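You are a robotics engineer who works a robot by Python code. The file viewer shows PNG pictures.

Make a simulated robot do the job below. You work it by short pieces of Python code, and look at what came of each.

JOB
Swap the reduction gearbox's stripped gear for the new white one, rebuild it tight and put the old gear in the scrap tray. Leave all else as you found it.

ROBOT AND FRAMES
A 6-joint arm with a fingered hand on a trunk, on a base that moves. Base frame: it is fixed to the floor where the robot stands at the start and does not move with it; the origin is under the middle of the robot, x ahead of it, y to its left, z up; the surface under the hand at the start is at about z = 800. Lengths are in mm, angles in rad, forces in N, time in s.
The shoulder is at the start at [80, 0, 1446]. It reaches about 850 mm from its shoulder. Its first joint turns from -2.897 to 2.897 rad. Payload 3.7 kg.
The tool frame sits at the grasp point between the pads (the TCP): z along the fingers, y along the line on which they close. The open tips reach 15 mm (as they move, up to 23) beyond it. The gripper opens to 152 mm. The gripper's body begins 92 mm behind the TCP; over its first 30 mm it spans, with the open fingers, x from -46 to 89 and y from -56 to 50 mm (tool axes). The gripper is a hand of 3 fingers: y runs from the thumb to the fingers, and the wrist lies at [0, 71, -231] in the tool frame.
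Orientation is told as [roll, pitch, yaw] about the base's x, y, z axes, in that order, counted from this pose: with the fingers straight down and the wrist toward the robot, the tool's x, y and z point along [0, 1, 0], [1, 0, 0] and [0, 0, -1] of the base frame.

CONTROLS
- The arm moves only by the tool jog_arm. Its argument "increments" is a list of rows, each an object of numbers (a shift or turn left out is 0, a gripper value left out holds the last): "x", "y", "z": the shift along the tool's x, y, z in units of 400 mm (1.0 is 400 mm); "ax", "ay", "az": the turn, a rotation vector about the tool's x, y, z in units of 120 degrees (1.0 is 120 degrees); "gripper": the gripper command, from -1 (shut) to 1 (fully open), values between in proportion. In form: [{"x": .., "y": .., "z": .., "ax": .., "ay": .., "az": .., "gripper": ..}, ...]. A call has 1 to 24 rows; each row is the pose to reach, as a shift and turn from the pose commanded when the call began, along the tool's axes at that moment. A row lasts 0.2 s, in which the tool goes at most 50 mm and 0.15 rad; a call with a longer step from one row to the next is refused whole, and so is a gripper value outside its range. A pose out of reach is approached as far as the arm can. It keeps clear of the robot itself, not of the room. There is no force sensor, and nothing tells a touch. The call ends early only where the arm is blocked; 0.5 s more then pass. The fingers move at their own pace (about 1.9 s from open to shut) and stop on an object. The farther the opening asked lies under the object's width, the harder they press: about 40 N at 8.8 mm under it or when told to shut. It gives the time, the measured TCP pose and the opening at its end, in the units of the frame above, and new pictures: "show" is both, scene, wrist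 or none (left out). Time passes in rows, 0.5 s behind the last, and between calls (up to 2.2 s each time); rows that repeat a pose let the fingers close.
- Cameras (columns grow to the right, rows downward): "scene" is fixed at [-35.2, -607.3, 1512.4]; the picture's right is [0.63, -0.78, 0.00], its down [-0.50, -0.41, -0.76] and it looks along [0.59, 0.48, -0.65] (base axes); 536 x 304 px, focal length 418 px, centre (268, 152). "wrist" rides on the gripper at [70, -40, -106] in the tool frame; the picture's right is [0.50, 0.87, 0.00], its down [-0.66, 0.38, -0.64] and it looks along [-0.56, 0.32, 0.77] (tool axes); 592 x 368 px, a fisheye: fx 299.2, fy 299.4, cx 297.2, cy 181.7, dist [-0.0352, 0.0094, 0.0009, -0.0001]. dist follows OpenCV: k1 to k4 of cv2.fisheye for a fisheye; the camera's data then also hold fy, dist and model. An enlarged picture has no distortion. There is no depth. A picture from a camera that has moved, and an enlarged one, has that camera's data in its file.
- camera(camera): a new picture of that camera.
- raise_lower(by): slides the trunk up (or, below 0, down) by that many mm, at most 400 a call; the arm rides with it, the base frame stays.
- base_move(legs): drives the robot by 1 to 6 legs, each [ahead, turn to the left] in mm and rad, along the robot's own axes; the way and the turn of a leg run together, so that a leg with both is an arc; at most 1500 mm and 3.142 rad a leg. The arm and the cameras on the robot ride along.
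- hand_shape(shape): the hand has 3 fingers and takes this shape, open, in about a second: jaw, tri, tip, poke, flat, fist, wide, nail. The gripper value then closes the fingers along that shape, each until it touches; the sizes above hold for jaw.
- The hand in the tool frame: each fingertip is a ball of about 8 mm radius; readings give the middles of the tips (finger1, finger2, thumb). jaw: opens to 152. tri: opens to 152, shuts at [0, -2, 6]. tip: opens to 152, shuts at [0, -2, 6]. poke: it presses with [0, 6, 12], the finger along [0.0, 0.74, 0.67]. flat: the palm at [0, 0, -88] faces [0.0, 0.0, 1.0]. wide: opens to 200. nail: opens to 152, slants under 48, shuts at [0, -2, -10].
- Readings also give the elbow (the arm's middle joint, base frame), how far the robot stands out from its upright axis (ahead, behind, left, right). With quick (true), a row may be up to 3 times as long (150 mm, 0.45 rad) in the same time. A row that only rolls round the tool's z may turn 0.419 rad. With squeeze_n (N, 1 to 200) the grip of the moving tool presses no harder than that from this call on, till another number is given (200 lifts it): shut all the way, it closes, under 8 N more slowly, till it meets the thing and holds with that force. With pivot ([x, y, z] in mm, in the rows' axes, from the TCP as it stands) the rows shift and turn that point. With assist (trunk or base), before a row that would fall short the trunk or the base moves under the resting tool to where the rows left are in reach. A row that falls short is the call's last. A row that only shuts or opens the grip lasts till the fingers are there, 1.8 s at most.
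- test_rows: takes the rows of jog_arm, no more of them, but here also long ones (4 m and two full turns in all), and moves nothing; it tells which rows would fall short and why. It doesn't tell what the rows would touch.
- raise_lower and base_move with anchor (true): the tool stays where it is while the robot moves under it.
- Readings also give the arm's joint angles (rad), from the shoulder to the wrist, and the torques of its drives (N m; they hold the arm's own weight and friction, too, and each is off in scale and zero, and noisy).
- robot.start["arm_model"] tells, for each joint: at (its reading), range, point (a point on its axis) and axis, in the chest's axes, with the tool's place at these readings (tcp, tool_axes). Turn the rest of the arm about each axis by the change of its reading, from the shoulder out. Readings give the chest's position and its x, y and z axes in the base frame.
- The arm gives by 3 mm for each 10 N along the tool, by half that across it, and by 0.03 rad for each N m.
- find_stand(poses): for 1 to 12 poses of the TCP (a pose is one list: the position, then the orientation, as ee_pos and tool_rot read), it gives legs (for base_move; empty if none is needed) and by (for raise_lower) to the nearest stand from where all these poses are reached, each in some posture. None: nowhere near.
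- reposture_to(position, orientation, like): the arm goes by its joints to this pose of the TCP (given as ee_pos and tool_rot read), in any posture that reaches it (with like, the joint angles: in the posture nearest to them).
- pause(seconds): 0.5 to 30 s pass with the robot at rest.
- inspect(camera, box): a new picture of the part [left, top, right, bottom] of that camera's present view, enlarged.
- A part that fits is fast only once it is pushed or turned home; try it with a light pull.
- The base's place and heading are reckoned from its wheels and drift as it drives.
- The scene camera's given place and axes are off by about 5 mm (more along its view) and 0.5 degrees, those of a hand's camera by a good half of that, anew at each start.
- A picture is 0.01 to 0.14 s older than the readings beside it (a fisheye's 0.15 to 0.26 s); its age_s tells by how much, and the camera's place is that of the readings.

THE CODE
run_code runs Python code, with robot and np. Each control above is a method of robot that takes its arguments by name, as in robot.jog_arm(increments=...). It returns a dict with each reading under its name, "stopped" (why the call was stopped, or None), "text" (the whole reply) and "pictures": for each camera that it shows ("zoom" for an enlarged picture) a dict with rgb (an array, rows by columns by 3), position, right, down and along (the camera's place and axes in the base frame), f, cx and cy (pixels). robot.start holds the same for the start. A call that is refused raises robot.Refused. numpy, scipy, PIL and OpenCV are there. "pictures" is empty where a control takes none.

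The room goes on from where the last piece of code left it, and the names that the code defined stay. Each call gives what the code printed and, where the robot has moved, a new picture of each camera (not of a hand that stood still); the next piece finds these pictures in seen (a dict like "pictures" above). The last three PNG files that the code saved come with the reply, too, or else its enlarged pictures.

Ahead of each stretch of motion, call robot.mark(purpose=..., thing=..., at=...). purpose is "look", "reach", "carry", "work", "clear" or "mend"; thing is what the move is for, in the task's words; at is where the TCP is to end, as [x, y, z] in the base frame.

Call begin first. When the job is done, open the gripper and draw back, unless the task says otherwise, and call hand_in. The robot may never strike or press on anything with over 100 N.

Request:
begin()

```text
The code runs in /workdir/runs/start0.
time_s: 0.0
ee_pos: [532.8, 68.3, 922.4]
tool_rot: [0.001, -0.001, 0.002]
finger_gap: 151.8
shape: jaw
fingertips: [[72.7, 41.9, 5.9], [-73.3, 42.5, 5.8], [0.1, -84.4, 5.8]]
joint angles: [-0.129, 0.871, 0.0, 0.447, 0.093, -2.011, 0.14]
joint torques: [-2.76, 16.83, -1.41, 4.34, 0.23, -0.66, 0.26]
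elbow: [360.8, 34.8, 1251.8]
trunk travel left (down, up): [-806.0, 34.0]
robot x, y, heading: [-1.1, 1.8, -0.003]
stands out: [658.0, 268.0, 304.0, 304.0]
chest position: [0.9, -0.6, 1445.1]
chest axes: [[1.0, 0.0, 0.0], [0.0, 1.0, 0.0], [0.0, 0.0, 1.0]]
at 0 s; pictures: scene, wrist
```

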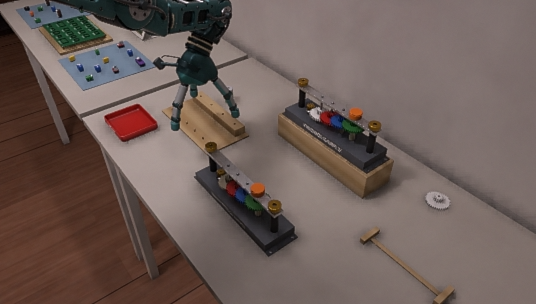

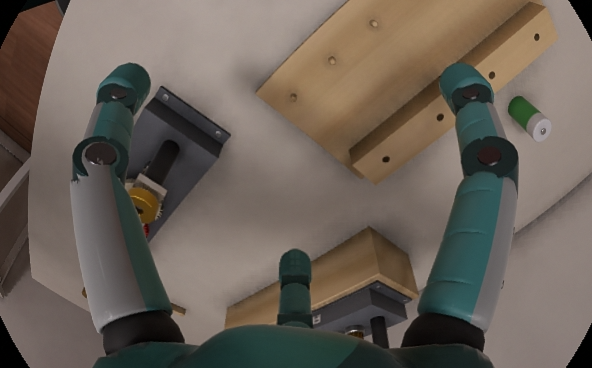

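```python
print(robot.start.keys())
print(robot.start['arm_model'])
print(robot.start['text'])
from PIL import Image
def zoom(cam, box, name):
    r = robot.inspect(camera=cam, box=box)
    p = r['pictures']['zoom']
    Image.fromarray(p['rgb']).save(name)
    return p
z1=zoom('scene',[185,130,315,260],'a.png')
z2=zoom('scene',[270,65,400,200],'b.png')
z3=zoom('scene',[95,70,265,160],'c.png')
print({k:v for k,v in z1.items() if k!='rgb'}, z1['rgb'].shape)
```

```text
dict_keys(['stopped', 'text', 'time_s', 'ee_pos', 'tool_rot', 'finger_gap', 'shape', 'fingertips', 'joint angles', 'joint torques', 'elbow', 'trunk travel left (down, up)', 'robot x, y, heading', 'stands out', 'chest position', 'chest axes', 'pictures', 'arm_model'])
{'at': [-0.12985, 0.87057, 0.0, 0.44715, 0.09198, -2.0101, 0.13893], 'range': [[-2.86234, 2.86234], [-1.15192, 2.16421], [0.0, 0.0], [0.03491, 2.56563], [-2.86234, 2.86234], [-2.00713, 0.95993], [-3.00197, 3.00197]], 'point': [[79.9, 0.0, 98.3], [79.9, 0.0, 0.1], [157.6, 10.1, -65.9], [361.1, 36.7, -193.1], [432.8, 46.0, -248.0], [603.7, 68.3, -292.5], [558.7, 68.3, -346.2]], 'axis': [[0.0, 0.0, -1.0], [0.1295, -0.9916, 0.0], [0.0, 0.0, 0.0], [0.1295, -0.9916, 0.0], [0.96, 0.1253, -0.2504], [0.1061, -0.9904, -0.089], [-0.6428, 0.0, -0.766]], 'slides': [False, False, False, False, False, False, False], 'tcp': [532.9, 68.3, -523.1], 'tool_axes': [[0.0, 1.0, 0.0], [1.0, 0.0, 0.0], [0.0, 0.0, -1.0]]}
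time_s: 0.0
ee_pos: [532.8, 68.3, 922.4]
tool_rot: [0.001, -0.001, 0.002]
finger_gap: 151.8
shape: jaw
fingertips: [[72.7, 41.9, 5.9], [-73.3, 42.5, 5.8], [0.1, -84.4, 5.8]]
joint angles: [-0.129, 0.871, 0.0, 0.447, 0.093, -2.011, 0.14]
joint torques: [-2.76, 16.83, -1.41, 4.34, 0.23, -0.66, 0.26]
elbow: [360.8, 34.8, 1251.8]
trunk travel left (down, up): [-806.0, 34.0]
robot x, y, heading: [-1.1, 1.8, -0.003]
stands out: [658.0, 268.0, 304.0, 304.0]
chest position: [0.9, -0.6, 1445.1]
chest axes: [[1.0, 0.0, 0.0], [0.0, 1.0, 0.0], [0.0, 0.0, 1.0]]
{'position': array([ -35.2, -607.3, 1512.4]), 'right': array([ 0.6306, -0.7761,  0.    ]), 'down': array([-0.5029, -0.4086, -0.7617]), 'along': array([ 0.5911,  0.4803, -0.648 ]), 'f': 976.6, 'cx': 310.1, 'cy': 51.4, 'age_s': 0.124} (304, 536, 3)
at 0 s; pictures: a.png, b.png, c.png
```

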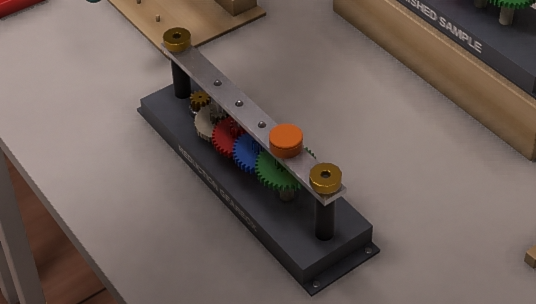

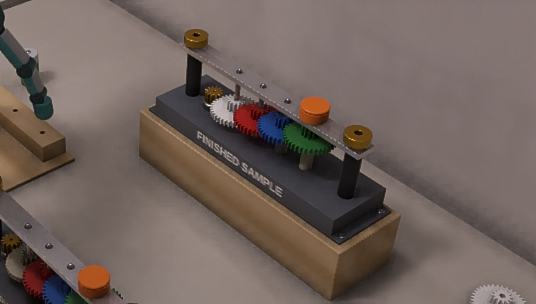

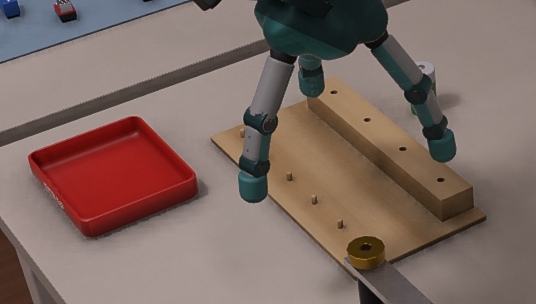

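```python
z1=zoom('scene',[195,135,275,200],'a.png')
z2=zoom('scene',[225,175,305,235],'b.png')
z3=zoom('scene',[290,72,370,140],'c.png')
```

```text
at 0 s; pictures: a.png, b.png, c.png
```

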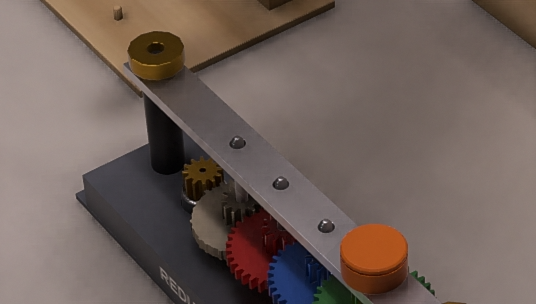

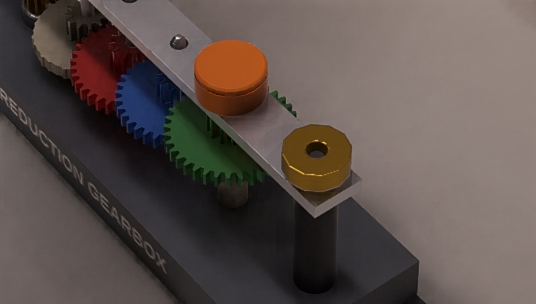

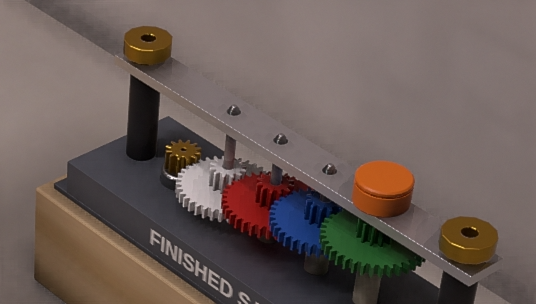

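```python
z4=zoom('scene',[400,180,480,225],'a.png')
z5=zoom('scene',[340,215,480,304],'b.png')
z6=zoom('wrist',[60,60,260,260],'c.png')
```

```text
at 0 s; pictures: a.png, b.png, c.png
```

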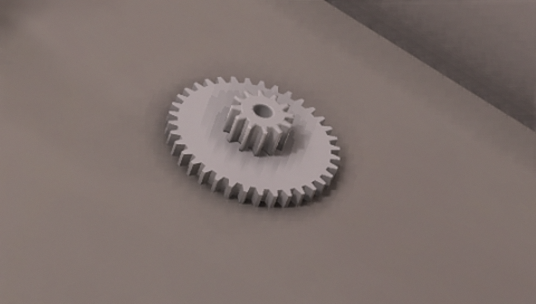

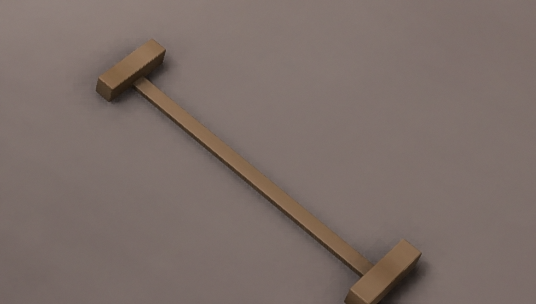

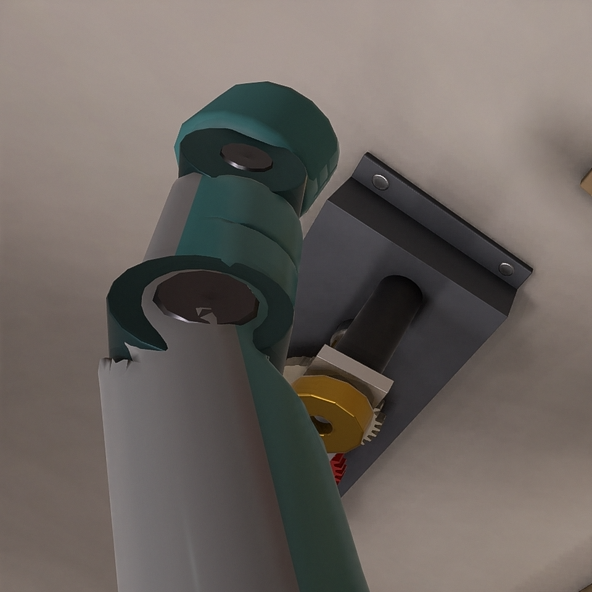

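```python
import cv2
from scipy.spatial.transform import Rotation as Rot
from PIL import Image, ImageDraw
np.set_printoptions(precision=2, suppress=True, linewidth=160)
def ray(p,u,v):
    if p.get('dist') is not None and 'model' in p:
        K=np.array([[p['f'],0,p['cx']],[0,p.get('fy',p['f']),p['cy']],[0,0,1.]])
        x,y=cv2.fisheye.undistortPoints(np.array([[[u,v]]],float),K,np.array(p['dist'],float))[0,0]
    else:
        x=(u-p['cx'])/p['f']; y=(v-p['cy'])/p.get('fy',p['f'])
    d=np.array(p['along'])+x*np.array(p['right'])+y*np.array(p['down'])
    return np.array(p['position'],float), d/np.linalg.norm(d)
def onz(p,u,v,z):
    o,d=ray(p,u,v); return o+d*(z-o[2])/d[2]
def proj(p,X):
    X=np.atleast_2d(np.array(X,float))-np.array(p['position'])
    c=np.stack([X@np.array(p['right']),X@np.array(p['down']),X@np.array(p['along'])],1)
    if p.get('dist') is not None and 'model' in p:
        r=np.hypot(c[:,0],c[:,1]); th=np.arctan2(r,c[:,2]); k=p['dist']
        td=th*(1+k[0]*th**2+k[1]*th**4+k[2]*th**6+k[3]*th**8)
        s=td/np.maximum(r,1e-9)
        return np.stack([p['cx']+p['f']*c[:,0]*s,p['cy']+p.get('fy',p['f'])*c[:,1]*s],1)
    return np.stack([p['cx']+p['f']*c[:,0]/c[:,2],p['cy']+p.get('fy',p['f'])*c[:,1]/c[:,2]],1)
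def tri(rays):
    A=np.zeros((3,3));b=np.zeros(3)
    for o,d in rays:
        M=np.eye(3)-np.outer(d,d);A+=M;b+=M@o
    X=np.linalg.solve(A,b)
    return X,[float(np.linalg.norm(np.cross(X-o,d))) for o,d in rays]
S0=robot.start['pictures']['scene'];W0=robot.start['pictures']['wrist']
print({k:v for k,v in W0.items() if k!='rgb'})
print({k:v for k,v in z6.items() if k!='rgb'})
print('nutA',tri([ray(z1,156,47),ray(z6,321,425)]))
print('corner', tri([ray(z1,76,197),ray(z6,367,153)]))
for n,uv in dict(tray=(131,121),white=(437,201),H1=(370,236),H2=(444,297),bf=(268,256),br=(297,237),bl=(194,175),rack1=(162,111),rack2=(249,135),rack3=(213,151)).items():
    print(n,onz(S0,*uv,800))
z7=zoom('wrist',[240,0,592,220],'a.png')
z8=zoom('scene',[150,80,260,160],'b.png')
z9=zoom('scene',[0,0,260,110],'c.png')
```

```text
{'position': array([ 493.3,  138.6, 1027.6]), 'right': array([0.87, 0.5 , 0.  ]), 'down': array([ 0.38, -0.66,  0.64]), 'along': array([ 0.32, -0.56, -0.77]), 'f': 299.2, 'cx': 297.2, 'cy': 181.7, 'fy': 299.4, 'dist': array([-0.04,  0.01,  0.  , -0.  ]), 'model': 'fisheye', 'age_s': 0.247}
{'position': array([ 493.3,  138.6, 1027.6]), 'right': array([0.87, 0.5 , 0.  ]), 'down': array([ 0.38, -0.66,  0.64]), 'along': array([ 0.32, -0.56, -0.77]), 'f': 579.1, 'cx': 664.3, 'cy': 362.6, 'age_s': 0.247}
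nutA (array([464.06, -33.07, 896.95]), [1.6245779999389554, 1.6245779999389374])
corner (array([431.13,   5.98, 794.29]), [1.7510536636711032, 1.7510536636710858])
tray [472.56 314.42 800.  ]
white [ 725.42 -493.03  800.  ]
H1 [ 537.38 -421.87  800.  ]
H2 [ 497.45 -598.45  800.  ]
bf [ 360.98 -285.38  800.  ]
br [ 437.22 -302.81  800.  ]
bl [431.15   7.39 800.  ]
rack1 [561.86 284.31 800.  ]
rack2 [637.81   7.25 800.  ]
rack3 [526.24  35.99 800.  ]
at 0 s; pictures: a.png, b.png, c.png
```

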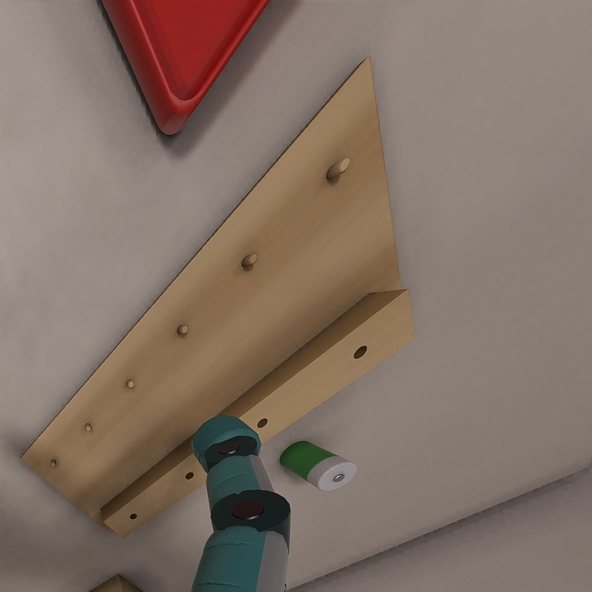

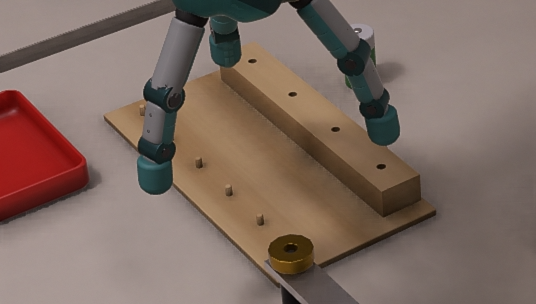

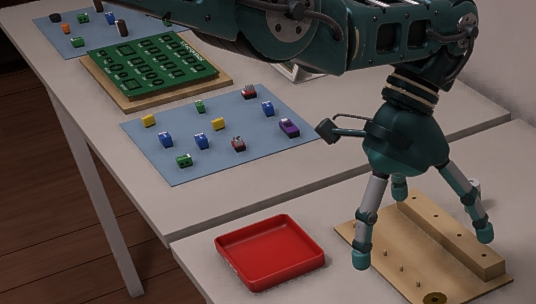

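```python
for n,(p,uv,z) in dict(nutA=(z1,(156,47),897),nutB=(z2,(316,149),897),knob=(z2,(231,64),902),s1=(z1,(237,141),888),s2=(z1,(281,182),888),s3=(z1,(326,225),888),pin=(z1,(203,170),846),white=(z4,(262,111),816),
   plateA=(z1,(124,63),885),plB1=(z2,(317,211),885),plB2=(z2,(361,178),885)).items():
    print(n,onz(p,*uv,z))
for uv in [(83,118),(150,215),(220,302)]: print('edge',onz(S0,*uv,798))
pegsW=[(54,463),(88,427),(131,383),(183,330),(252,259),(345,162)]
pegsS={0:(260,215),1:(229,186),2:(199,158),4:(142,106)}
for i,uv in pegsS.items(): print('peg',i,tri([ray(z7,*pegsW[i]),ray(z8,*uv)]))
holesW=[(133,516),(189,475),(262,423),(360,352)];holesS=[(381,166),(335,129),(292,94),(252,61)]
for a,b in zip(holesW,holesS): print('hole',tri([ray(z7,*a),ray(z8,*b)]))
AM=robot.start['arm_model']
Q0=np.array(AM['at']);PT=np.array(AM['point']);AX=np.array(AM['axis']);RG=np.array(AM['range'])
IDX=[0,1,3,4,5,6]
def fk(q,allp=False):
    R=np.eye(3);t=np.zeros(3);pts=[]
    for i in IDX:
        a=AX[i]/np.linalg.norm(AX[i]);Ri=Rot.from_rotvec(a*(q[i]-Q0[i])).as_matrix()
        pts.append((R@PT[i]+t,R@a))
        t=t+R@(PT[i]-Ri@PT[i]);R=R@Ri
    p=R@np.array(AM['tcp'])+t;RR=R@np.array(AM['tool_axes']).T
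    return (p,RR,pts) if allp else (p,RR)
R0=np.array([[0,1,0],[1,0,0],[0,0,-1.]]).T
def Rof(rpy): return Rot.from_euler('xyz',rpy).as_matrix()@R0
def ik(p,R,q,chest=np.array([0,0,1445.])):
    q=np.array(q,float)
    for it in range(60):
        pp,RR,pts=fk(q,True)
        e=np.r_[(p-chest-pp)/300,Rot.from_matrix(R@RR.T).as_rotvec()]
        if np.linalg.norm(e)<1e-4: return q,True
        J=np.array([np.r_[np.cross(a,pp-o)/300,a] for o,a in pts]).T
        dq=J.T@np.linalg.solve(J@J.T+1e-4*np.eye(6),e)
        dq*=min(1,0.3/np.abs(dq).max());q[IDX]+=dq
    return q,False
def okq(q,m=0.0): return all(RG[i,0]+m<=q[i]<=RG[i,1]-m for i in IDX)
def sweep(p,chest=np.array([0,0,1445.]),sgn=1,step=20,n=20):
    q=Q0.copy()
    for k in range(n):
        y=np.radians(sgn*k*step);q,ok=ik(np.array(p,float),Rof([0,0,y]),q,chest)
        print(sgn*k*step,q[IDX],ok,okq(q))
sweep([464,-33,897],sgn=1);print();sweep([464,-33,897],sgn=-1)
```

```text
nutA [462.19 -32.98 897.  ]
nutB [ 409.87 -262.18  897.  ]
knob [ 420.81 -209.55  902.  ]
s1 [ 443.74 -104.55  888.  ]
s2 [ 435.92 -139.89  888.  ]
s3 [ 427.78 -174.82  888.  ]
pin [449.51 -72.35 846.  ]
white [ 725.26 -493.73  816.  ]
plateA [452.82 -18.32 885.  ]
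plB1 [ 393.5  -275.82  885.  ]
plB2 [ 417.69 -278.72  885.  ]
edge [394.77 437.98 798.  ]
edge [280.41  -9.91 798.  ]
edge [ 226.79 -279.6   798.  ]
peg 0 (array([529.92,  66.59, 834.43]), [5.1352210271219905, 5.135221027121964])
peg 1 (array([536.82, 103.93, 837.52]), [5.357391931233444, 5.357391931233341])
peg 2 (array([543.9 , 140.97, 840.82]), [5.974329050503912, 5.974329050504165])
peg 4 (array([556.05, 211.17, 848.84]), [7.931139140971279, 7.9311391409714815])
hole (array([631.21,  51.6 , 823.56]), [1.6650128708447456, 1.665012870845025])
hole (array([644.25, 110.33, 823.34]), [1.8196969331531192, 1.819696933153534])
hole (array([657.59, 168.73, 823.58]), [2.294694944330515, 2.294694944330294])
hole (array([671.62, 227.74, 822.79]), [2.331729013450385, 2.3317290134504605])
0 [ 0.07  0.5   1.07 -0.06 -2.27 -0.09] True False
20 [ 0.02  0.48  1.11 -0.3  -2.23 -0.47] True False
40 [-0.03  0.43  1.18 -0.49 -2.14 -0.83] True False
60 [-0.07  0.37  1.29 -0.63 -2.01 -1.15] True False
80 [-0.09  0.3   1.4  -0.7  -1.84 -1.45] True True
100 [-0.1   0.22  1.51 -0.7  -1.65 -1.73] True True
120 [-0.08  0.15  1.61 -0.63 -1.44 -2.03] True True
140 [-0.04  0.09  1.68 -0.47 -1.26 -2.38] True True
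160 [ 0.03  0.06  1.73 -0.23 -1.12 -2.79] True True
180 [ 0.1   0.05  1.74  0.08 -1.09 -3.26] True False
200 [ 0.18  0.07  1.71  0.36 -1.18 -3.7 ] True False
220 [ 0.23  0.12  1.65  0.56 -1.34 -4.08] True False
240 [ 0.26  0.19  1.56  0.67 -1.54 -4.4 ] True False
260 [ 0.27  0.26  1.46  0.71 -1.74 -4.69] True False
280 [ 0.25  0.34  1.34  0.67 -1.93 -4.98] True False
300 [ 0.22  0.4   1.23  0.57 -2.08 -5.29] True False
320 [ 0.18  0.46  1.14  0.4  -2.19 -5.63] True False
340 [ 0.13  0.49  1.08  0.18 -2.25 -5.99] True False
360 [ 0.07  0.5   1.07 -0.06 -2.27 -6.38] True False
380 [ 0.02  0.48  1.11 -0.3  -2.23 -6.76] True False

0 [ 0.07  0.5   1.07 -0.06 -2.27 -0.09] True False
-20 [ 0.13  0.49  1.08  0.18 -2.25  0.29] True False
-40 [ 0.18  0.46  1.14  0.4  -2.19  0.66] True False
-60 [ 0.22  0.4   1.23  0.57 -2.08  1.  ] True False
-80 [ 0.25  0.34  1.34  0.67 -1.93  1.3 ] True True
-100 [ 0.27  0.26  1.46  0.71 -1.74  1.59] True True
-120 [ 0.26  0.19  1.56  0.67 -1.54  1.88] True True
-140 [ 0.23  0.12  1.65  0.56 -1.34  2.2 ] True True
-160 [ 0.18  0.07  1.71  0.36 -1.18  2.58] True True
-180 [ 0.1   0.05  1.74  0.08 -1.09  3.03] True False
-200 [ 0.03  0.06  1.73 -0.23 -1.12  3.49] True False
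-220 [-0.04  0.09  1.68 -0.47 -1.26  3.91] True False
-240 [-0.08  0.15  1.61 -0.63 -1.44  4.25] True False
-260 [-0.1   0.22  1.51 -0.7  -1.65  4.55] True False
-280 [-0.09  0.3   1.4  -0.7  -1.84  4.84] True False
-300 [-0.07  0.37  1.29 -0.63 -2.01  5.13] True False
-320 [-0.03  0.43  1.18 -0.49 -2.14  5.46] True False
-340 [ 0.02  0.48  1.11 -0.3  -2.23  5.81] True False
-360 [ 0.07  0.5   1.07 -0.06 -2.27  6.19] True False
-380 [ 0.13  0.49  1.08  0.18 -2.25  6.57] True False
at 0 s; pictures: none, as the robot has not moved
```

```python
def yawrange(p,chest,m=0.02,step=5):
    out=[]
    az=np.arctan2(p[1]-chest[1],p[0]-chest[0]-80)
    for sgn in (-1,1):
        q=np.array([-az,0.3,0,1.2,-0.6*sgn,-1.6,-1.7*sgn]);
        q,ok=ik(np.array(p,float),Rof([0,0,az+sgn*np.radians(100)]),q,chest)
        res={}
        for rng in (range(100,-1,-step),range(100,200,step)):
            qq=q.copy()
            for a in rng:
                q2,ok=ik(np.array(p,float),Rof([0,0,az+sgn*np.radians(a)]),qq,chest)
                if ok: qq=q2
                res[a]=ok and okq(q2,m) and q2[3]>0.2
        g=[a for a in sorted(res) if res[a]]
        out.append((sgn*min(g),sgn*max(g)) if g else None)
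    return out
for cz in (1479,1445,1380):
    for r in (300,350,380,400,410,420,430,440,460,480,520,560):
        print(cz,r,yawrange([80+r,0,903],np.array([0,0,cz*1.])))
print(robot.find_stand(poses=[[725,-494,820,0,0,2.0]])['text'])
print(robot.find_stand(poses=[[725,-494,820,0,0,1.87],[444,-104,850,0,0,1.87]])['text'])
```

```text
1479 300 [(-75, -170), (75, 170)]
1479 350 [(-65, -170), (65, 170)]
1479 380 [(-60, -170), (60, 170)]
1479 400 [(-50, -170), (50, 170)]
1479 410 [(-40, -170), (40, 170)]
1479 420 [(0, -170), (0, 170)]
1479 430 [(-15, -170), (15, 170)]
1479 440 [(-40, -170), (40, 170)]
1479 460 [(-60, -170), (60, 170)]
1479 480 [(-80, -170), (80, 170)]
1479 520 [None, None]
1479 560 [None, None]
1445 300 [(-85, -170), (85, 170)]
1445 350 [(-80, -170), (80, 170)]
1445 380 [(-75, -170), (75, 170)]
1445 400 [(-70, -170), (70, 170)]
1445 410 [(-65, -170), (65, 170)]
1445 420 [(-65, -170), (65, 170)]
1445 430 [(-60, -170), (60, 170)]
1445 440 [(-50, -170), (50, 170)]
1445 460 [(-35, -170), (35, 170)]
1445 480 [(-60, -170), (60, 170)]
1445 520 [(-95, -170), (95, 170)]
1445 560 [None, None]
1380 300 [(-100, -170), (100, 170)]
1380 350 [(-95, -170), (95, 170)]
1380 380 [(-95, -170), (95, 170)]
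1380 400 [(-90, -170), (90, 170)]
1380 410 [(-90, -170), (90, 170)]
1380 420 [(-85, -170), (85, 170)]
1380 430 [(-85, -170), (85, 170)]
1380 440 [(-80, -170), (80, 170)]
1380 460 [(-75, -170), (75, 170)]
1380 480 [(-70, -170), (70, 170)]
1380 520 [(-65, -170), (65, 170)]
1380 560 [(-100, -170), (100, 170)]
legs: [[0.0, -0.785], [318.2, 0.0], [0.0, 0.785]]
by: -200.0
legs: None
by: None
at 0 s; pictures: scene, wrist
```

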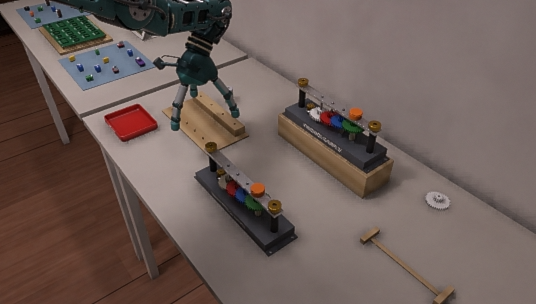

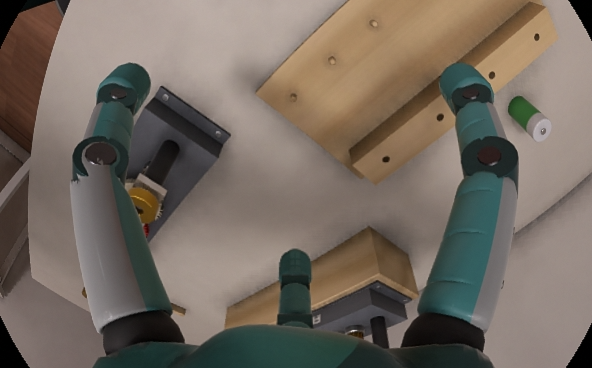

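```python
from scipy.interpolate import CubicSpline
class St: pass
C=St(); C.p=np.array(robot.start['ee_pos'],float); C.yaw=0.0; C.gap=152.; C.last=robot.start; C.R=Rof([0,0,0])
LOG=[]; PICS=[]
def g2c(g): return float(np.clip(g/152*2-1,-1,1))
def rows_of(P,Y,G,RR=None):
    rows=[]
    for i,(p,y,g) in enumerate(zip(P,Y,G)):
        R=Rof([0,0,np.radians(y)]) if RR is None else RR[i]
        d=C.R.T@(np.array(p)-C.p)/400; rv=Rot.from_matrix(C.R.T@R).as_rotvec()/np.radians(120)
        r=dict(x=d[0],y=d[1],z=d[2],ax=rv[0],ay=rv[1],az=rv[2])
        r={k:float(v) for k,v in r.items()}
        if g is not None: r['gripper']=g2c(g)
        rows.append(r)
    return rows
def plan(wps,v=40,w=8.0,rad=25,ease=True,nmin=2):
    """wps: list of (x,y,z,yaw_deg,gap); polyline with rounded corners, eased"""
    A=np.array([[*C.p,C.yaw,C.gap]]+[list(x) for x in wps],float)
    pts=[A[0]]
    for i in range(1,len(A)-1):
        a,b,c=A[i-1],A[i],A[i+1]
        l1=np.linalg.norm((b-a)[:3]);l2=np.linalg.norm((c-b)[:3])
        f1=min(0.45,rad/max(l1,1e-6));f2=min(0.45,rad/max(l2,1e-6))
        s=b+(a-b)*f1;e=b+(c-b)*f2
        for t in np.linspace(0,1,9): pts.append((1-t)**2*s+2*t*(1-t)*b+t*t*e)
    pts.append(A[-1]);pts=np.array(pts)
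    d=np.diff(pts,axis=0)
    cost=np.maximum(np.maximum(np.linalg.norm(d[:,:3],axis=1)/v,np.abs(d[:,3])/w),1e-6)
    s=np.r_[0,np.cumsum(cost)];T=s[-1]
    if ease:
        n=max(nmin,int(np.ceil(T+1.0)));wt=np.ones(n)
        if n>=4: wt[0]=0.6;wt[-1]=0.4
    else:
        n=max(nmin,int(np.ceil(T)));wt=np.ones(n)
    u=np.cumsum(wt)/wt.sum()*T
    Q=np.stack([np.interp(u,s,pts[:,k]) for k in range(5)],1)
    return Q
def status(r):
    print('t',r['time_s'],'pos',r['ee_pos'],'rot',np.round(np.degrees(r['tool_rot']),2),'gap',r['finger_gap'],'stopped',r['stopped'],'| err',np.array(r['ee_pos'])-C.p)
    print('  tips',r['fingertips'],'q',r['joint angles'],'tq',r['joint torques'],'chest',r['chest position'])
def run(Q,show='none',quiet=False,**kw):
    Q=np.array(Q,float)
    for i in range(0,len(Q),24):
        q=Q[i:i+24]
        rows=rows_of(q[:,:3],q[:,3],q[:,4])
        a=dict(increments=rows,**kw)
        if show!='none' and i+24>=len(Q): a['show']=show
        r=robot.jog_arm(**a)
        C.p=q[-1,:3].copy();C.yaw=q[-1,3];C.gap=q[-1,4];C.R=Rof([0,0,np.radians(C.yaw)]);C.last=r;LOG.append({k:v for k,v in r.items() if k!='pictures'})
        if r['stopped']:
            print(r['text']);raise RuntimeError('stopped')
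    if not quiet: status(r)
    return r
def test(Q):
    Q=np.array(Q,float)[:24]
    print(robot.test_rows(increments=rows_of(Q[:,:3],Q[:,3],Q[:,4]))['text'])
Q=plan([(510,30,945,45,90),(463,-33,945,70,50)])
print(Q);test(Q)
# a full turn at nut B
Q=np.array([[410,-262,905,y,40] for y in range(-30,140,15)],float)
Q=np.vstack([[[500,-100,930,-10,40]],Q]);test(Q)
```

```text
[[530.44  64.33 924.74   4.67 145.57]
 [526.49  57.71 928.65  12.44 134.85]
 [522.55  51.09 932.56  20.22 124.14]
 [518.5   44.33 936.42  28.   113.4 ]
 [513.64  36.6  939.99  35.78 102.54]
 [507.25  27.   943.    43.56  91.43]
 [497.77  13.65 944.88  51.33  79.81]
 [483.47  -5.56 945.    59.11  67.42]
 [468.85 -25.16 945.    66.89  54.98]
 [463.   -33.   945.    70.    50.  ]]
would fall short: row 1, 2, 3, 4, 5, 6, 7, 8, 9, 10 (row 1: joint 5 at its end (1 is at the shoulder); short by 4.0 mm and 0.035 rad; no clear posture reaches the last pose from here; it does with the tool turned by [0.244, -0.087, 0.0] rad about the base axes; with assist the robot looks for a place from which the rows are in reach)
fingertips at the last pose, as now bent (base frame): [[409.0, 31.0, 939.0], [546.0, -18.0, 939.0], [434.0, -112.0, 939.0]]
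would fall short: row 1, 2, 3, 4, 5, 6, 7, 8, 9, 10, 11, 12 (row 1: joint 5 at its end (1 is at the shoulder); short by 162.0 mm and 0.175 rad; another posture of the arm reaches the last pose; with assist the robot looks for a place from which the rows are in reach)
fingertips at the last pose, as now bent (base frame): [[329.0, -284.0, 899.0], [432.0, -181.0, 899.0], [470.0, -321.0, 899.0]]
at 0 s; pictures: scene, wrist
```

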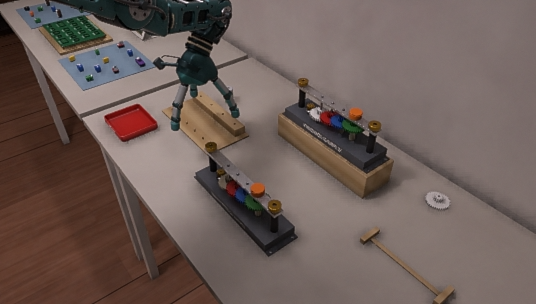

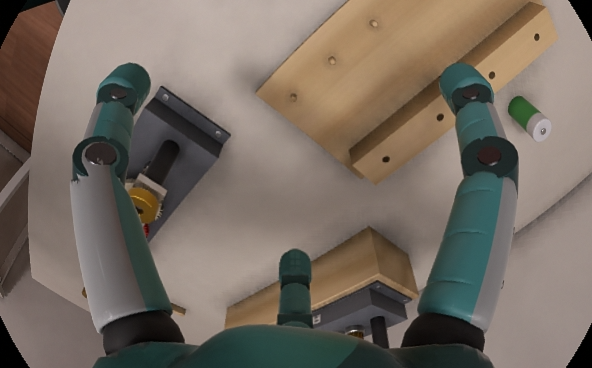

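```python
def chest_of(r=None):
    r=r or C.last
    return np.array(r['chest position'],float),np.array(r['chest axes'],float).T
def chk(Q,q=None,chest=None,Rc=None,verbose=True):
    c0,Rc0=chest_of()
    chest=c0 if chest is None else np.array(chest,float); Rc=Rc0 if Rc is None else Rc
    q=np.array(C.last['joint angles'] if q is None else q,float);good=True
    for w in np.array(Q,float):
        q,ok=ik(Rc.T@(w[:3]-chest),Rc.T@Rof([0,0,np.radians(w[3])]),q,np.zeros(3))
        g=ok and okq(q,0.0);good&=g
        if verbose or not g: print(w,q[IDX],'OK' if g else 'BAD')
    return good,q
sv=C.p.copy();C.p=sv+[0,0,34]
Q=plan([(540,38,953,25,125),(525,8,948,55,85),(478,-22,940,80,50)],w=8)
chk(Q,chest=[0,0,1479]);C.p=sv
```

```text
[534.18  62.48 955.75   4.8  146.82] [-0.13  0.89  0.41  0.03 -2.    0.05] OK
[536.49  52.79 954.66  12.8  138.18] [-0.13  0.91  0.36 -0.07 -1.96 -0.1 ] OK
[537.77  43.37 953.53  20.8  129.21] [-0.13  0.89  0.4  -0.16 -1.97 -0.24] OK
[536.88  34.53 952.32  28.8  119.54] [-0.13  0.83  0.51 -0.26 -2.   -0.4 ] OK
[534.03  26.22 951.03  36.8  109.24] [-0.13  0.77  0.64 -0.35 -2.02 -0.56] BAD
[529.86  18.17 949.67  44.8   98.59] [-0.14  0.71  0.76 -0.44 -2.02 -0.73] BAD
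[523.13   9.77 948.04  52.8   87.79] [-0.14  0.63  0.89 -0.53 -2.   -0.89] OK
[513.05   0.89 946.03  60.8   76.83] [-0.13  0.55  1.03 -0.6  -1.98 -1.06] OK
[499.06  -8.56 943.58  68.8   65.68] [-0.13  0.47  1.18 -0.65 -1.94 -1.22] OK
[484.02 -18.16 941.02  76.8   54.48] [-0.12  0.38  1.31 -0.69 -1.89 -1.38] OK
[478. -22. 940.  80.  50.] [-0.12  0.35  1.36 -0.7  -1.86 -1.43] OK
at 0 s; pictures: none, as the robot has not moved
```

```python
sv=C.p.copy();C.p=sv+[0,0,34]
Q=plan([(544,36,951,25,125),(530,6,945,55,85),(470,-28,936,82,50)],w=8)
g,_=chk(Q,chest=[0,0,1479],verbose=False);C.p=sv
if g:
    robot.mark(purpose='reach',thing='left thumb nut of the gearbox',at=[470,-28,936])
    r=robot.raise_lower(by=34);C.last=r;C.p=C.p+[0,0,34];status(r)
    test(Q)
    r=run(Q,show='both');PICS.append(('a1',r))
```

```text
[538.14  52.89 953.82  11.93 139.12] [-0.13  0.99  0.18 -0.05 -1.86 -0.08] BAD
[540.74  43.5  952.23  19.38 130.86] [-0.13  0.99  0.16 -0.14 -1.83 -0.2 ] BAD
[539.38  26.8  949.15  34.29 112.53] [-0.13  1.06 -0.03 -0.3  -1.67 -0.4 ] BAD
[536.17  19.25 947.65  41.75 102.67] [-0.13  1.11 -0.17 -0.37 -1.55 -0.47] BAD
[531.13  11.57 946.04  49.2   92.77] [-0.13  1.16 -0.3  -0.45 -1.43 -0.53] BAD
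[522.77   3.39 944.18  56.65  82.93] [-0.13  1.2  -0.44 -0.53 -1.3  -0.57] BAD
[509.67  -5.48 941.96  64.11  73.19] [-0.13  1.24 -0.6  -0.63 -1.16 -0.58] BAD
[493.19 -14.86 939.48  71.56  63.53] [-0.12  1.28 -0.75 -0.75 -1.02 -0.56] BAD
[476.63 -24.25 936.99  79.02  53.87] [-0.11  1.3  -0.88 -0.9  -0.9  -0.52] BAD
[470. -28. 936.  82.  50.] [-0.11  1.3  -0.93 -0.97 -0.86 -0.49] BAD
at 0 s; pictures: none, as the robot has not moved
```

```python
sv=C.p.copy();C.p=sv+[0,0,34]
Q=plan([(538,38,951,26,125),(529,6,945,56,85),(470,-28,936,82,50)],w=8)
g,_=chk(Q,chest=[0,0,1479],verbose=True);C.p=sv
if g:
    robot.mark(purpose='reach',thing='left thumb nut of the gearbox',at=[470,-28,936])
    r=robot.raise_lower(by=34);C.last=r;C.p=C.p+[0,0,34];status(r)
    t=robot.test_rows(increments=rows_of(Q[:,:3],Q[:,3],Q[:,4]));print(t['text'])
    if 'would fall short: row' not in t['text']:
        r=run(Q,show='both');PICS.append(('a1',r))
```

```text
[533.69  63.09 955.47   4.47 147.36] [-0.13  0.88  0.42  0.04 -2.    0.06] OK
[535.19  54.4  953.92  11.93 139.61] [-0.13  0.9   0.38 -0.05 -1.98 -0.08] OK
[536.35  45.78 952.38  19.38 131.68] [-0.13  0.89  0.4  -0.14 -1.97 -0.22] OK
[536.36  37.38 950.85  26.84 123.07] [-0.13  0.85  0.48 -0.23 -1.98 -0.36] OK
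[535.27  29.21 949.35  34.29 113.8 ] [-0.13  0.8   0.58 -0.32 -2.   -0.5 ] OK
[533.28  21.2  947.85  41.75 104.01] [-0.13  0.74  0.68 -0.41 -2.   -0.65] OK
[529.78  13.1  946.27  49.2   94.06] [-0.13  0.69  0.79 -0.48 -1.99 -0.81] OK
[522.59   4.54 944.41  56.65  84.09] [-0.13  0.62  0.91 -0.56 -1.97 -0.96] OK
[510.37  -4.63 942.18  64.11  74.08] [-0.13  0.53  1.06 -0.62 -1.95 -1.12] OK
[493.68 -14.35 939.61  71.56  64.05] [-0.12  0.44  1.22 -0.66 -1.91 -1.27] OK
[476.77 -24.1  937.03  79.02  54.01] [-0.11  0.35  1.35 -0.69 -1.86 -1.42] OK
[470. -28. 936.  82.  50.] [-0.11  0.31  1.4  -0.7  -1.83 -1.47] OK
t 1.1 pos [532.5, 68.6, 956.1] rot [ 0.06 -0.06  0.11] gap 151.8 stopped None | err [-0.3  0.3 -0.3]
  tips [[72.7, 41.9, 5.9], [-73.3, 42.5, 5.8], [0.1, -84.4, 5.8]] q [-0.129, 0.864, 0.0, 0.461, 0.093, -2.019, 0.14] tq [-2.45, 17.45, -1.42, 4.19, 0.26, -0.64, 0.3] chest [1.0, 0.3, 1478.5]
every row is in reach
fingertips at the last pose, as now bent (base frame): [[404.0, 24.0, 930.0], [548.0, 3.0, 930.0], [458.0, -111.0, 930.0]]
t 4.0 pos [469.2, -28.4, 938.4] rot [ 0.11 -0.06 82.1 ] gap 47.7 stopped None | err [-0.8 -0.4  2.4]
  tips [[22.0, 13.3, 3.9], [-21.3, 13.3, 3.7], [0.0, -28.9, 4.4]] q [-0.101, 0.312, 0.0, 1.401, -0.7, -1.836, -1.477] tq [-3.1, 10.81, -1.85, 5.14, -0.47, -0.09, 0.39] chest [1.1, 0.0, 1479.2]
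at 4 s; pictures: scene, wrist
```

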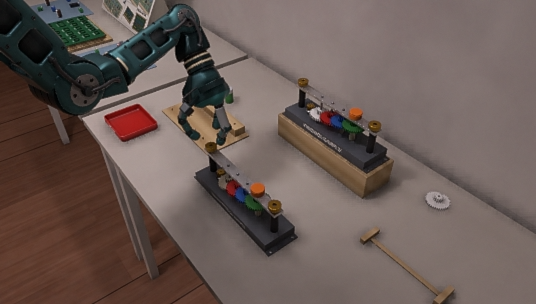

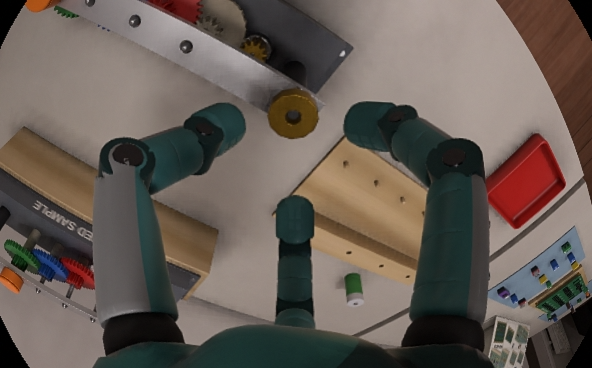

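```python
r=robot.camera(camera='wrist');print(r['text']);print(r.keys())
W1=r['pictures']['wrist']
za=zoom('wrist',[200,10,380,170],'a.png')
zb=zoom('wrist',[110,0,290,110],'b.png')
zc=zoom('scene',[165,85,255,175],'c.png')
print({k:v for k,v in W1.items() if k!='rgb'},za['rgb'].shape)
```

```text
taken
dict_keys(['stopped', 'text', 'taken', 'pictures'])
{'position': array([ 394.5,  -57.3, 1041.6]), 'right': array([-0.37,  0.93,  0.  ]), 'down': array([0.71, 0.29, 0.64]), 'along': array([ 0.6 ,  0.24, -0.77]), 'f': 299.2, 'cx': 297.2, 'cy': 181.7, 'fy': 299.4, 'dist': array([-0.04,  0.01,  0.  , -0.  ]), 'model': 'fisheye', 'age_s': 0.226} (592, 592, 3)
at 4 s; pictures: a.png, b.png, c.png
```

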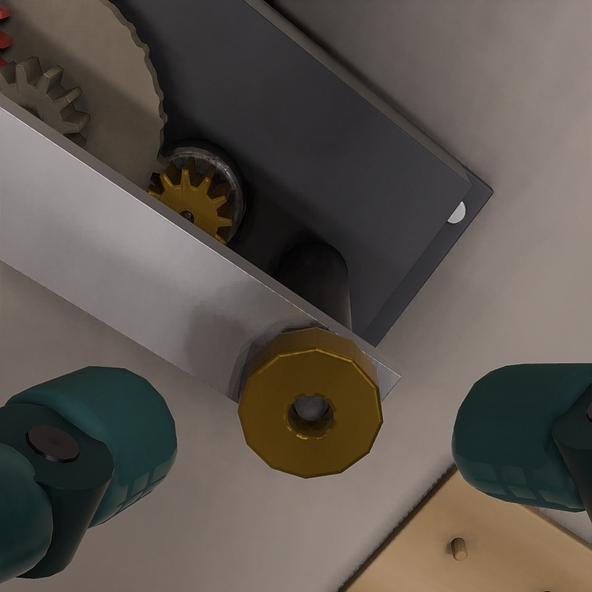

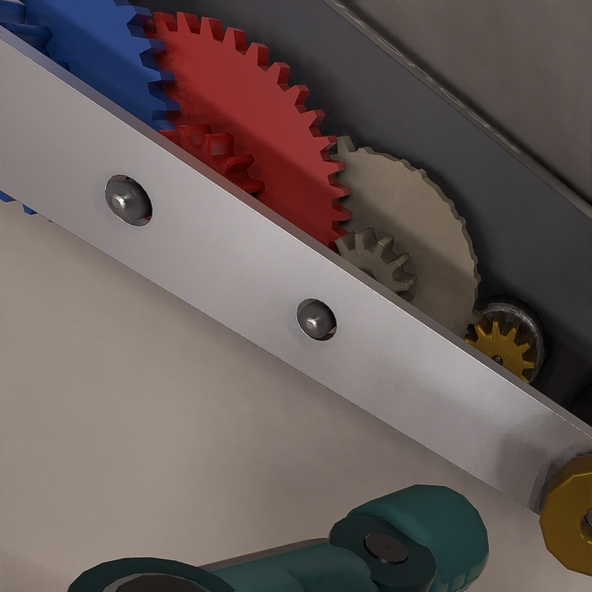

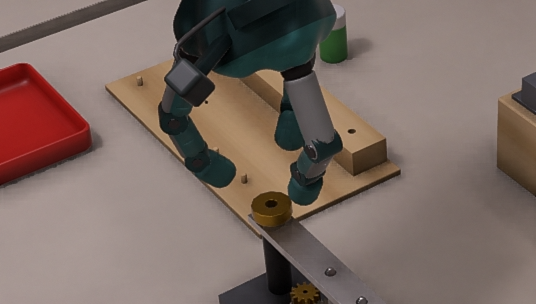

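```python
def tool_of(r): return np.array(r['ee_pos'],float),Rof(r['tool_rot'])
def tips_w(r):
    p,R=tool_of(r);return np.array(r['fingertips'])@R.T+p
def sphere_outline(p,c,rad,n=40):
    o=np.array(p['position']);d=c-o;L=np.linalg.norm(d);d/=L
    u=np.cross(d,[0,0,1.]);u/=np.linalg.norm(u);v=np.cross(d,u)
    t=np.linspace(0,2*np.pi,n);rr=rad*np.sqrt(1-(rad/L)**2)
    return proj(p,c-d*rad*rad/L+rr*(np.outer(np.cos(t),u)+np.outer(np.sin(t),v)))
def draw(p,curves=(),pts=(),name='a.png',sc=1):
    im=Image.fromarray(p['rgb'])
    if sc!=1: im=im.resize((im.width*sc,im.height*sc),Image.BICUBIC)
    d=ImageDraw.Draw(im)
    f=lambda q:((q[0]+.5)*sc-.5,(q[1]+.5)*sc-.5)
    for c in curves: d.line([f(q) for q in c],fill=(255,255,0),width=1)
    for q in pts:
        x,y=f(q);d.line([(x-4,y),(x+4,y)],fill=(255,0,255));d.line([(x,y-4),(x,y+4)],fill=(255,0,255))
    im.save(name)
zd=zoom('wrist',[180,70,420,260],'x.png')
T=tips_w(C.last);print(T)
draw(zd,[sphere_outline(zd,t,8) for t in T],proj(zd,T),'a.png',2)
draw(zc,[sphere_outline(zc,t,8) for t in T],proj(zc,T),'b.png',2)
print('nutA',tri([ray(za,310,416),ray(z1,156,47),ray(z6,321,425)]),tri([ray(za,310,416),ray(z6,321,425)]))
print('corner',tri([ray(za,493,191),ray(z6,367,153)]),'screw',tri([ray(za,455,212),ray(z6,380,182)]))
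print('peg0',tri([ray(za,459,550),ray(z7,54,463)]))
print('s1',tri([ray(zb,315,322),ray(z1,237,141)]),'s2',tri([ray(zb,125,202),ray(z1,281,182)]))
print(za['position'],za['right'].tolist(),za['f'],za['cx'],za['cy'])
```

```text
[[449.23 -12.2  934.56]
 [492.12 -18.15 934.67]
 [465.22 -57.02 933.97]]
nutA (array([464.76, -31.81, 897.38]), [1.3860973068293987, 2.2456170740107355, 1.5037816421503007]) (array([465.45, -31.2 , 899.09]), [0.43977067175936846, 0.43977067175938567])
corner (array([433.47,   8.29, 799.68]), [0.5526904770988077, 0.5526904770989206]) screw (array([441.39,   0.59, 802.71]), [0.4400371410599287, 0.44003714105997943])
peg0 (array([540.01,  53.81, 807.34]), [0.5632658876815577, 0.5632658876816383])
s1 (array([ 449.66, -100.36,  882.78]), [1.6508193770884345, 1.6508193770885036]) s2 (array([ 441.57, -136.23,  883.14]), [1.6929322255778765, 1.692932225577857])
[ 394.5  -57.3 1041.6] [-0.3747, 0.9271, 0.0006] 826.6 321.5 595.9
at 4 s; pictures: x.png, a.png, b.png
```

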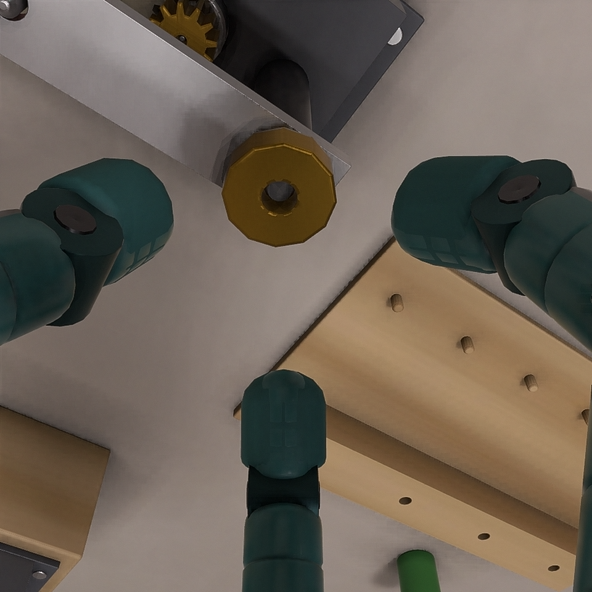

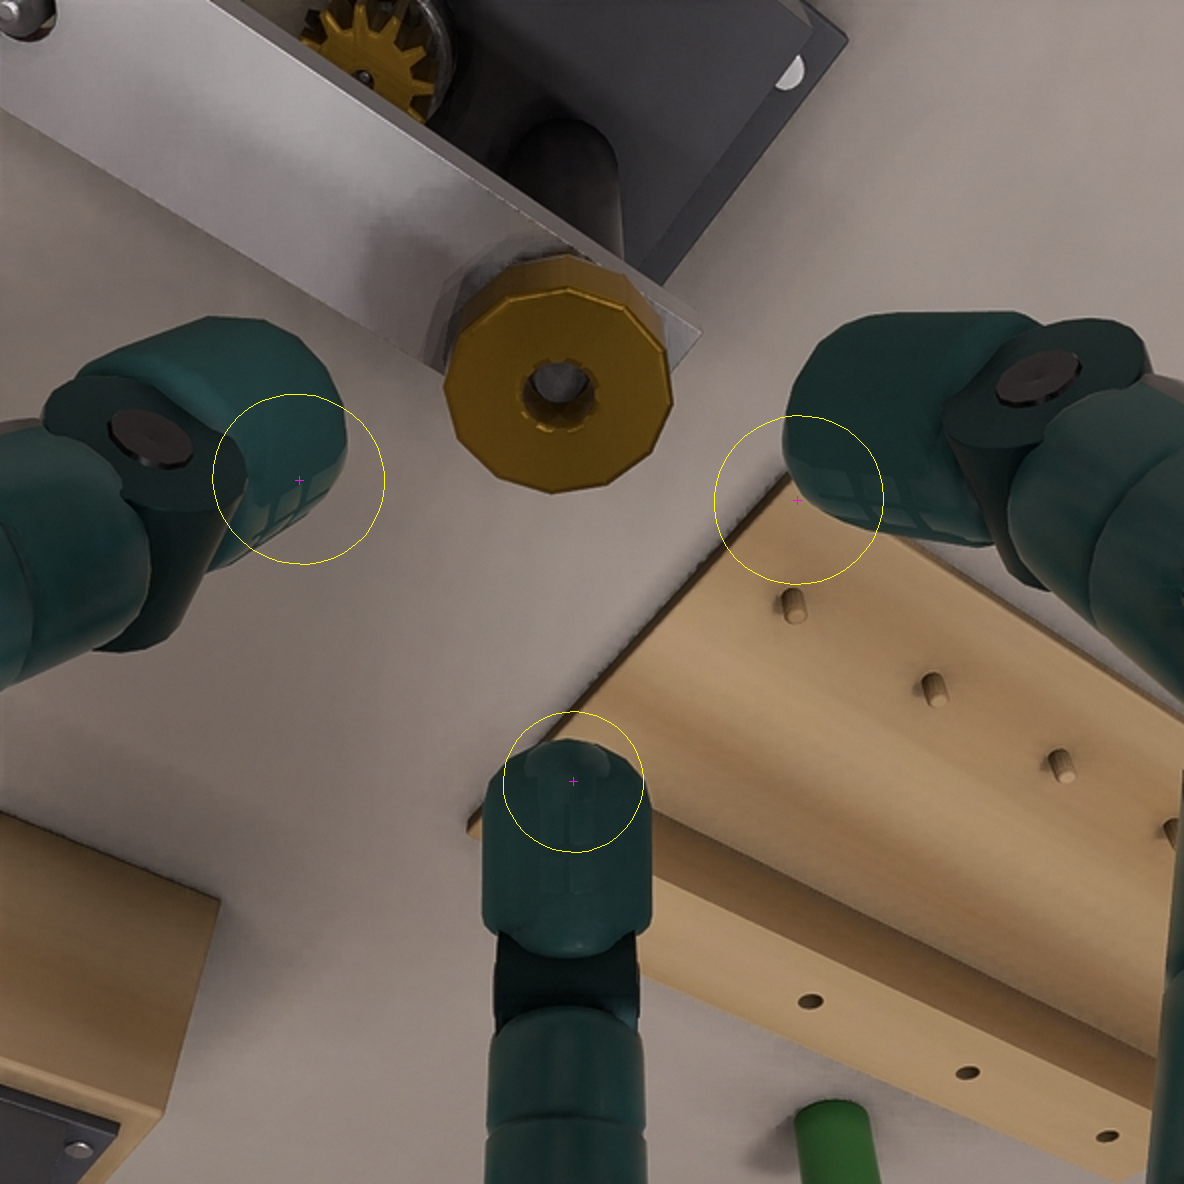

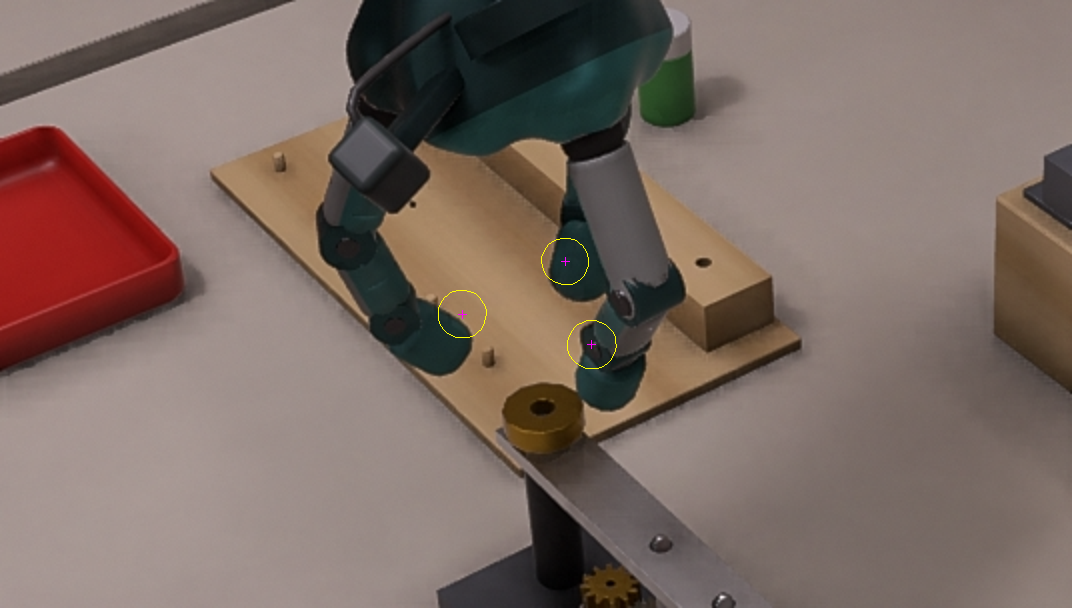

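```python
T0=tips_w(robot.start)
draw(z8,[sphere_outline(z8,t,8) for t in T0],proj(z8,T0),'a.png',2)
draw(W0,[sphere_outline(W0,t,8) for t in T0],proj(W0,T0),'b.png',2)
ze=zoom('scene',[172,110,242,150],'x.png')
Image.fromarray(ze['rgb']).resize((1072,608),Image.BICUBIC).save('c.png')
```

```text
at 4 s; pictures: b.png, x.png, c.png
```

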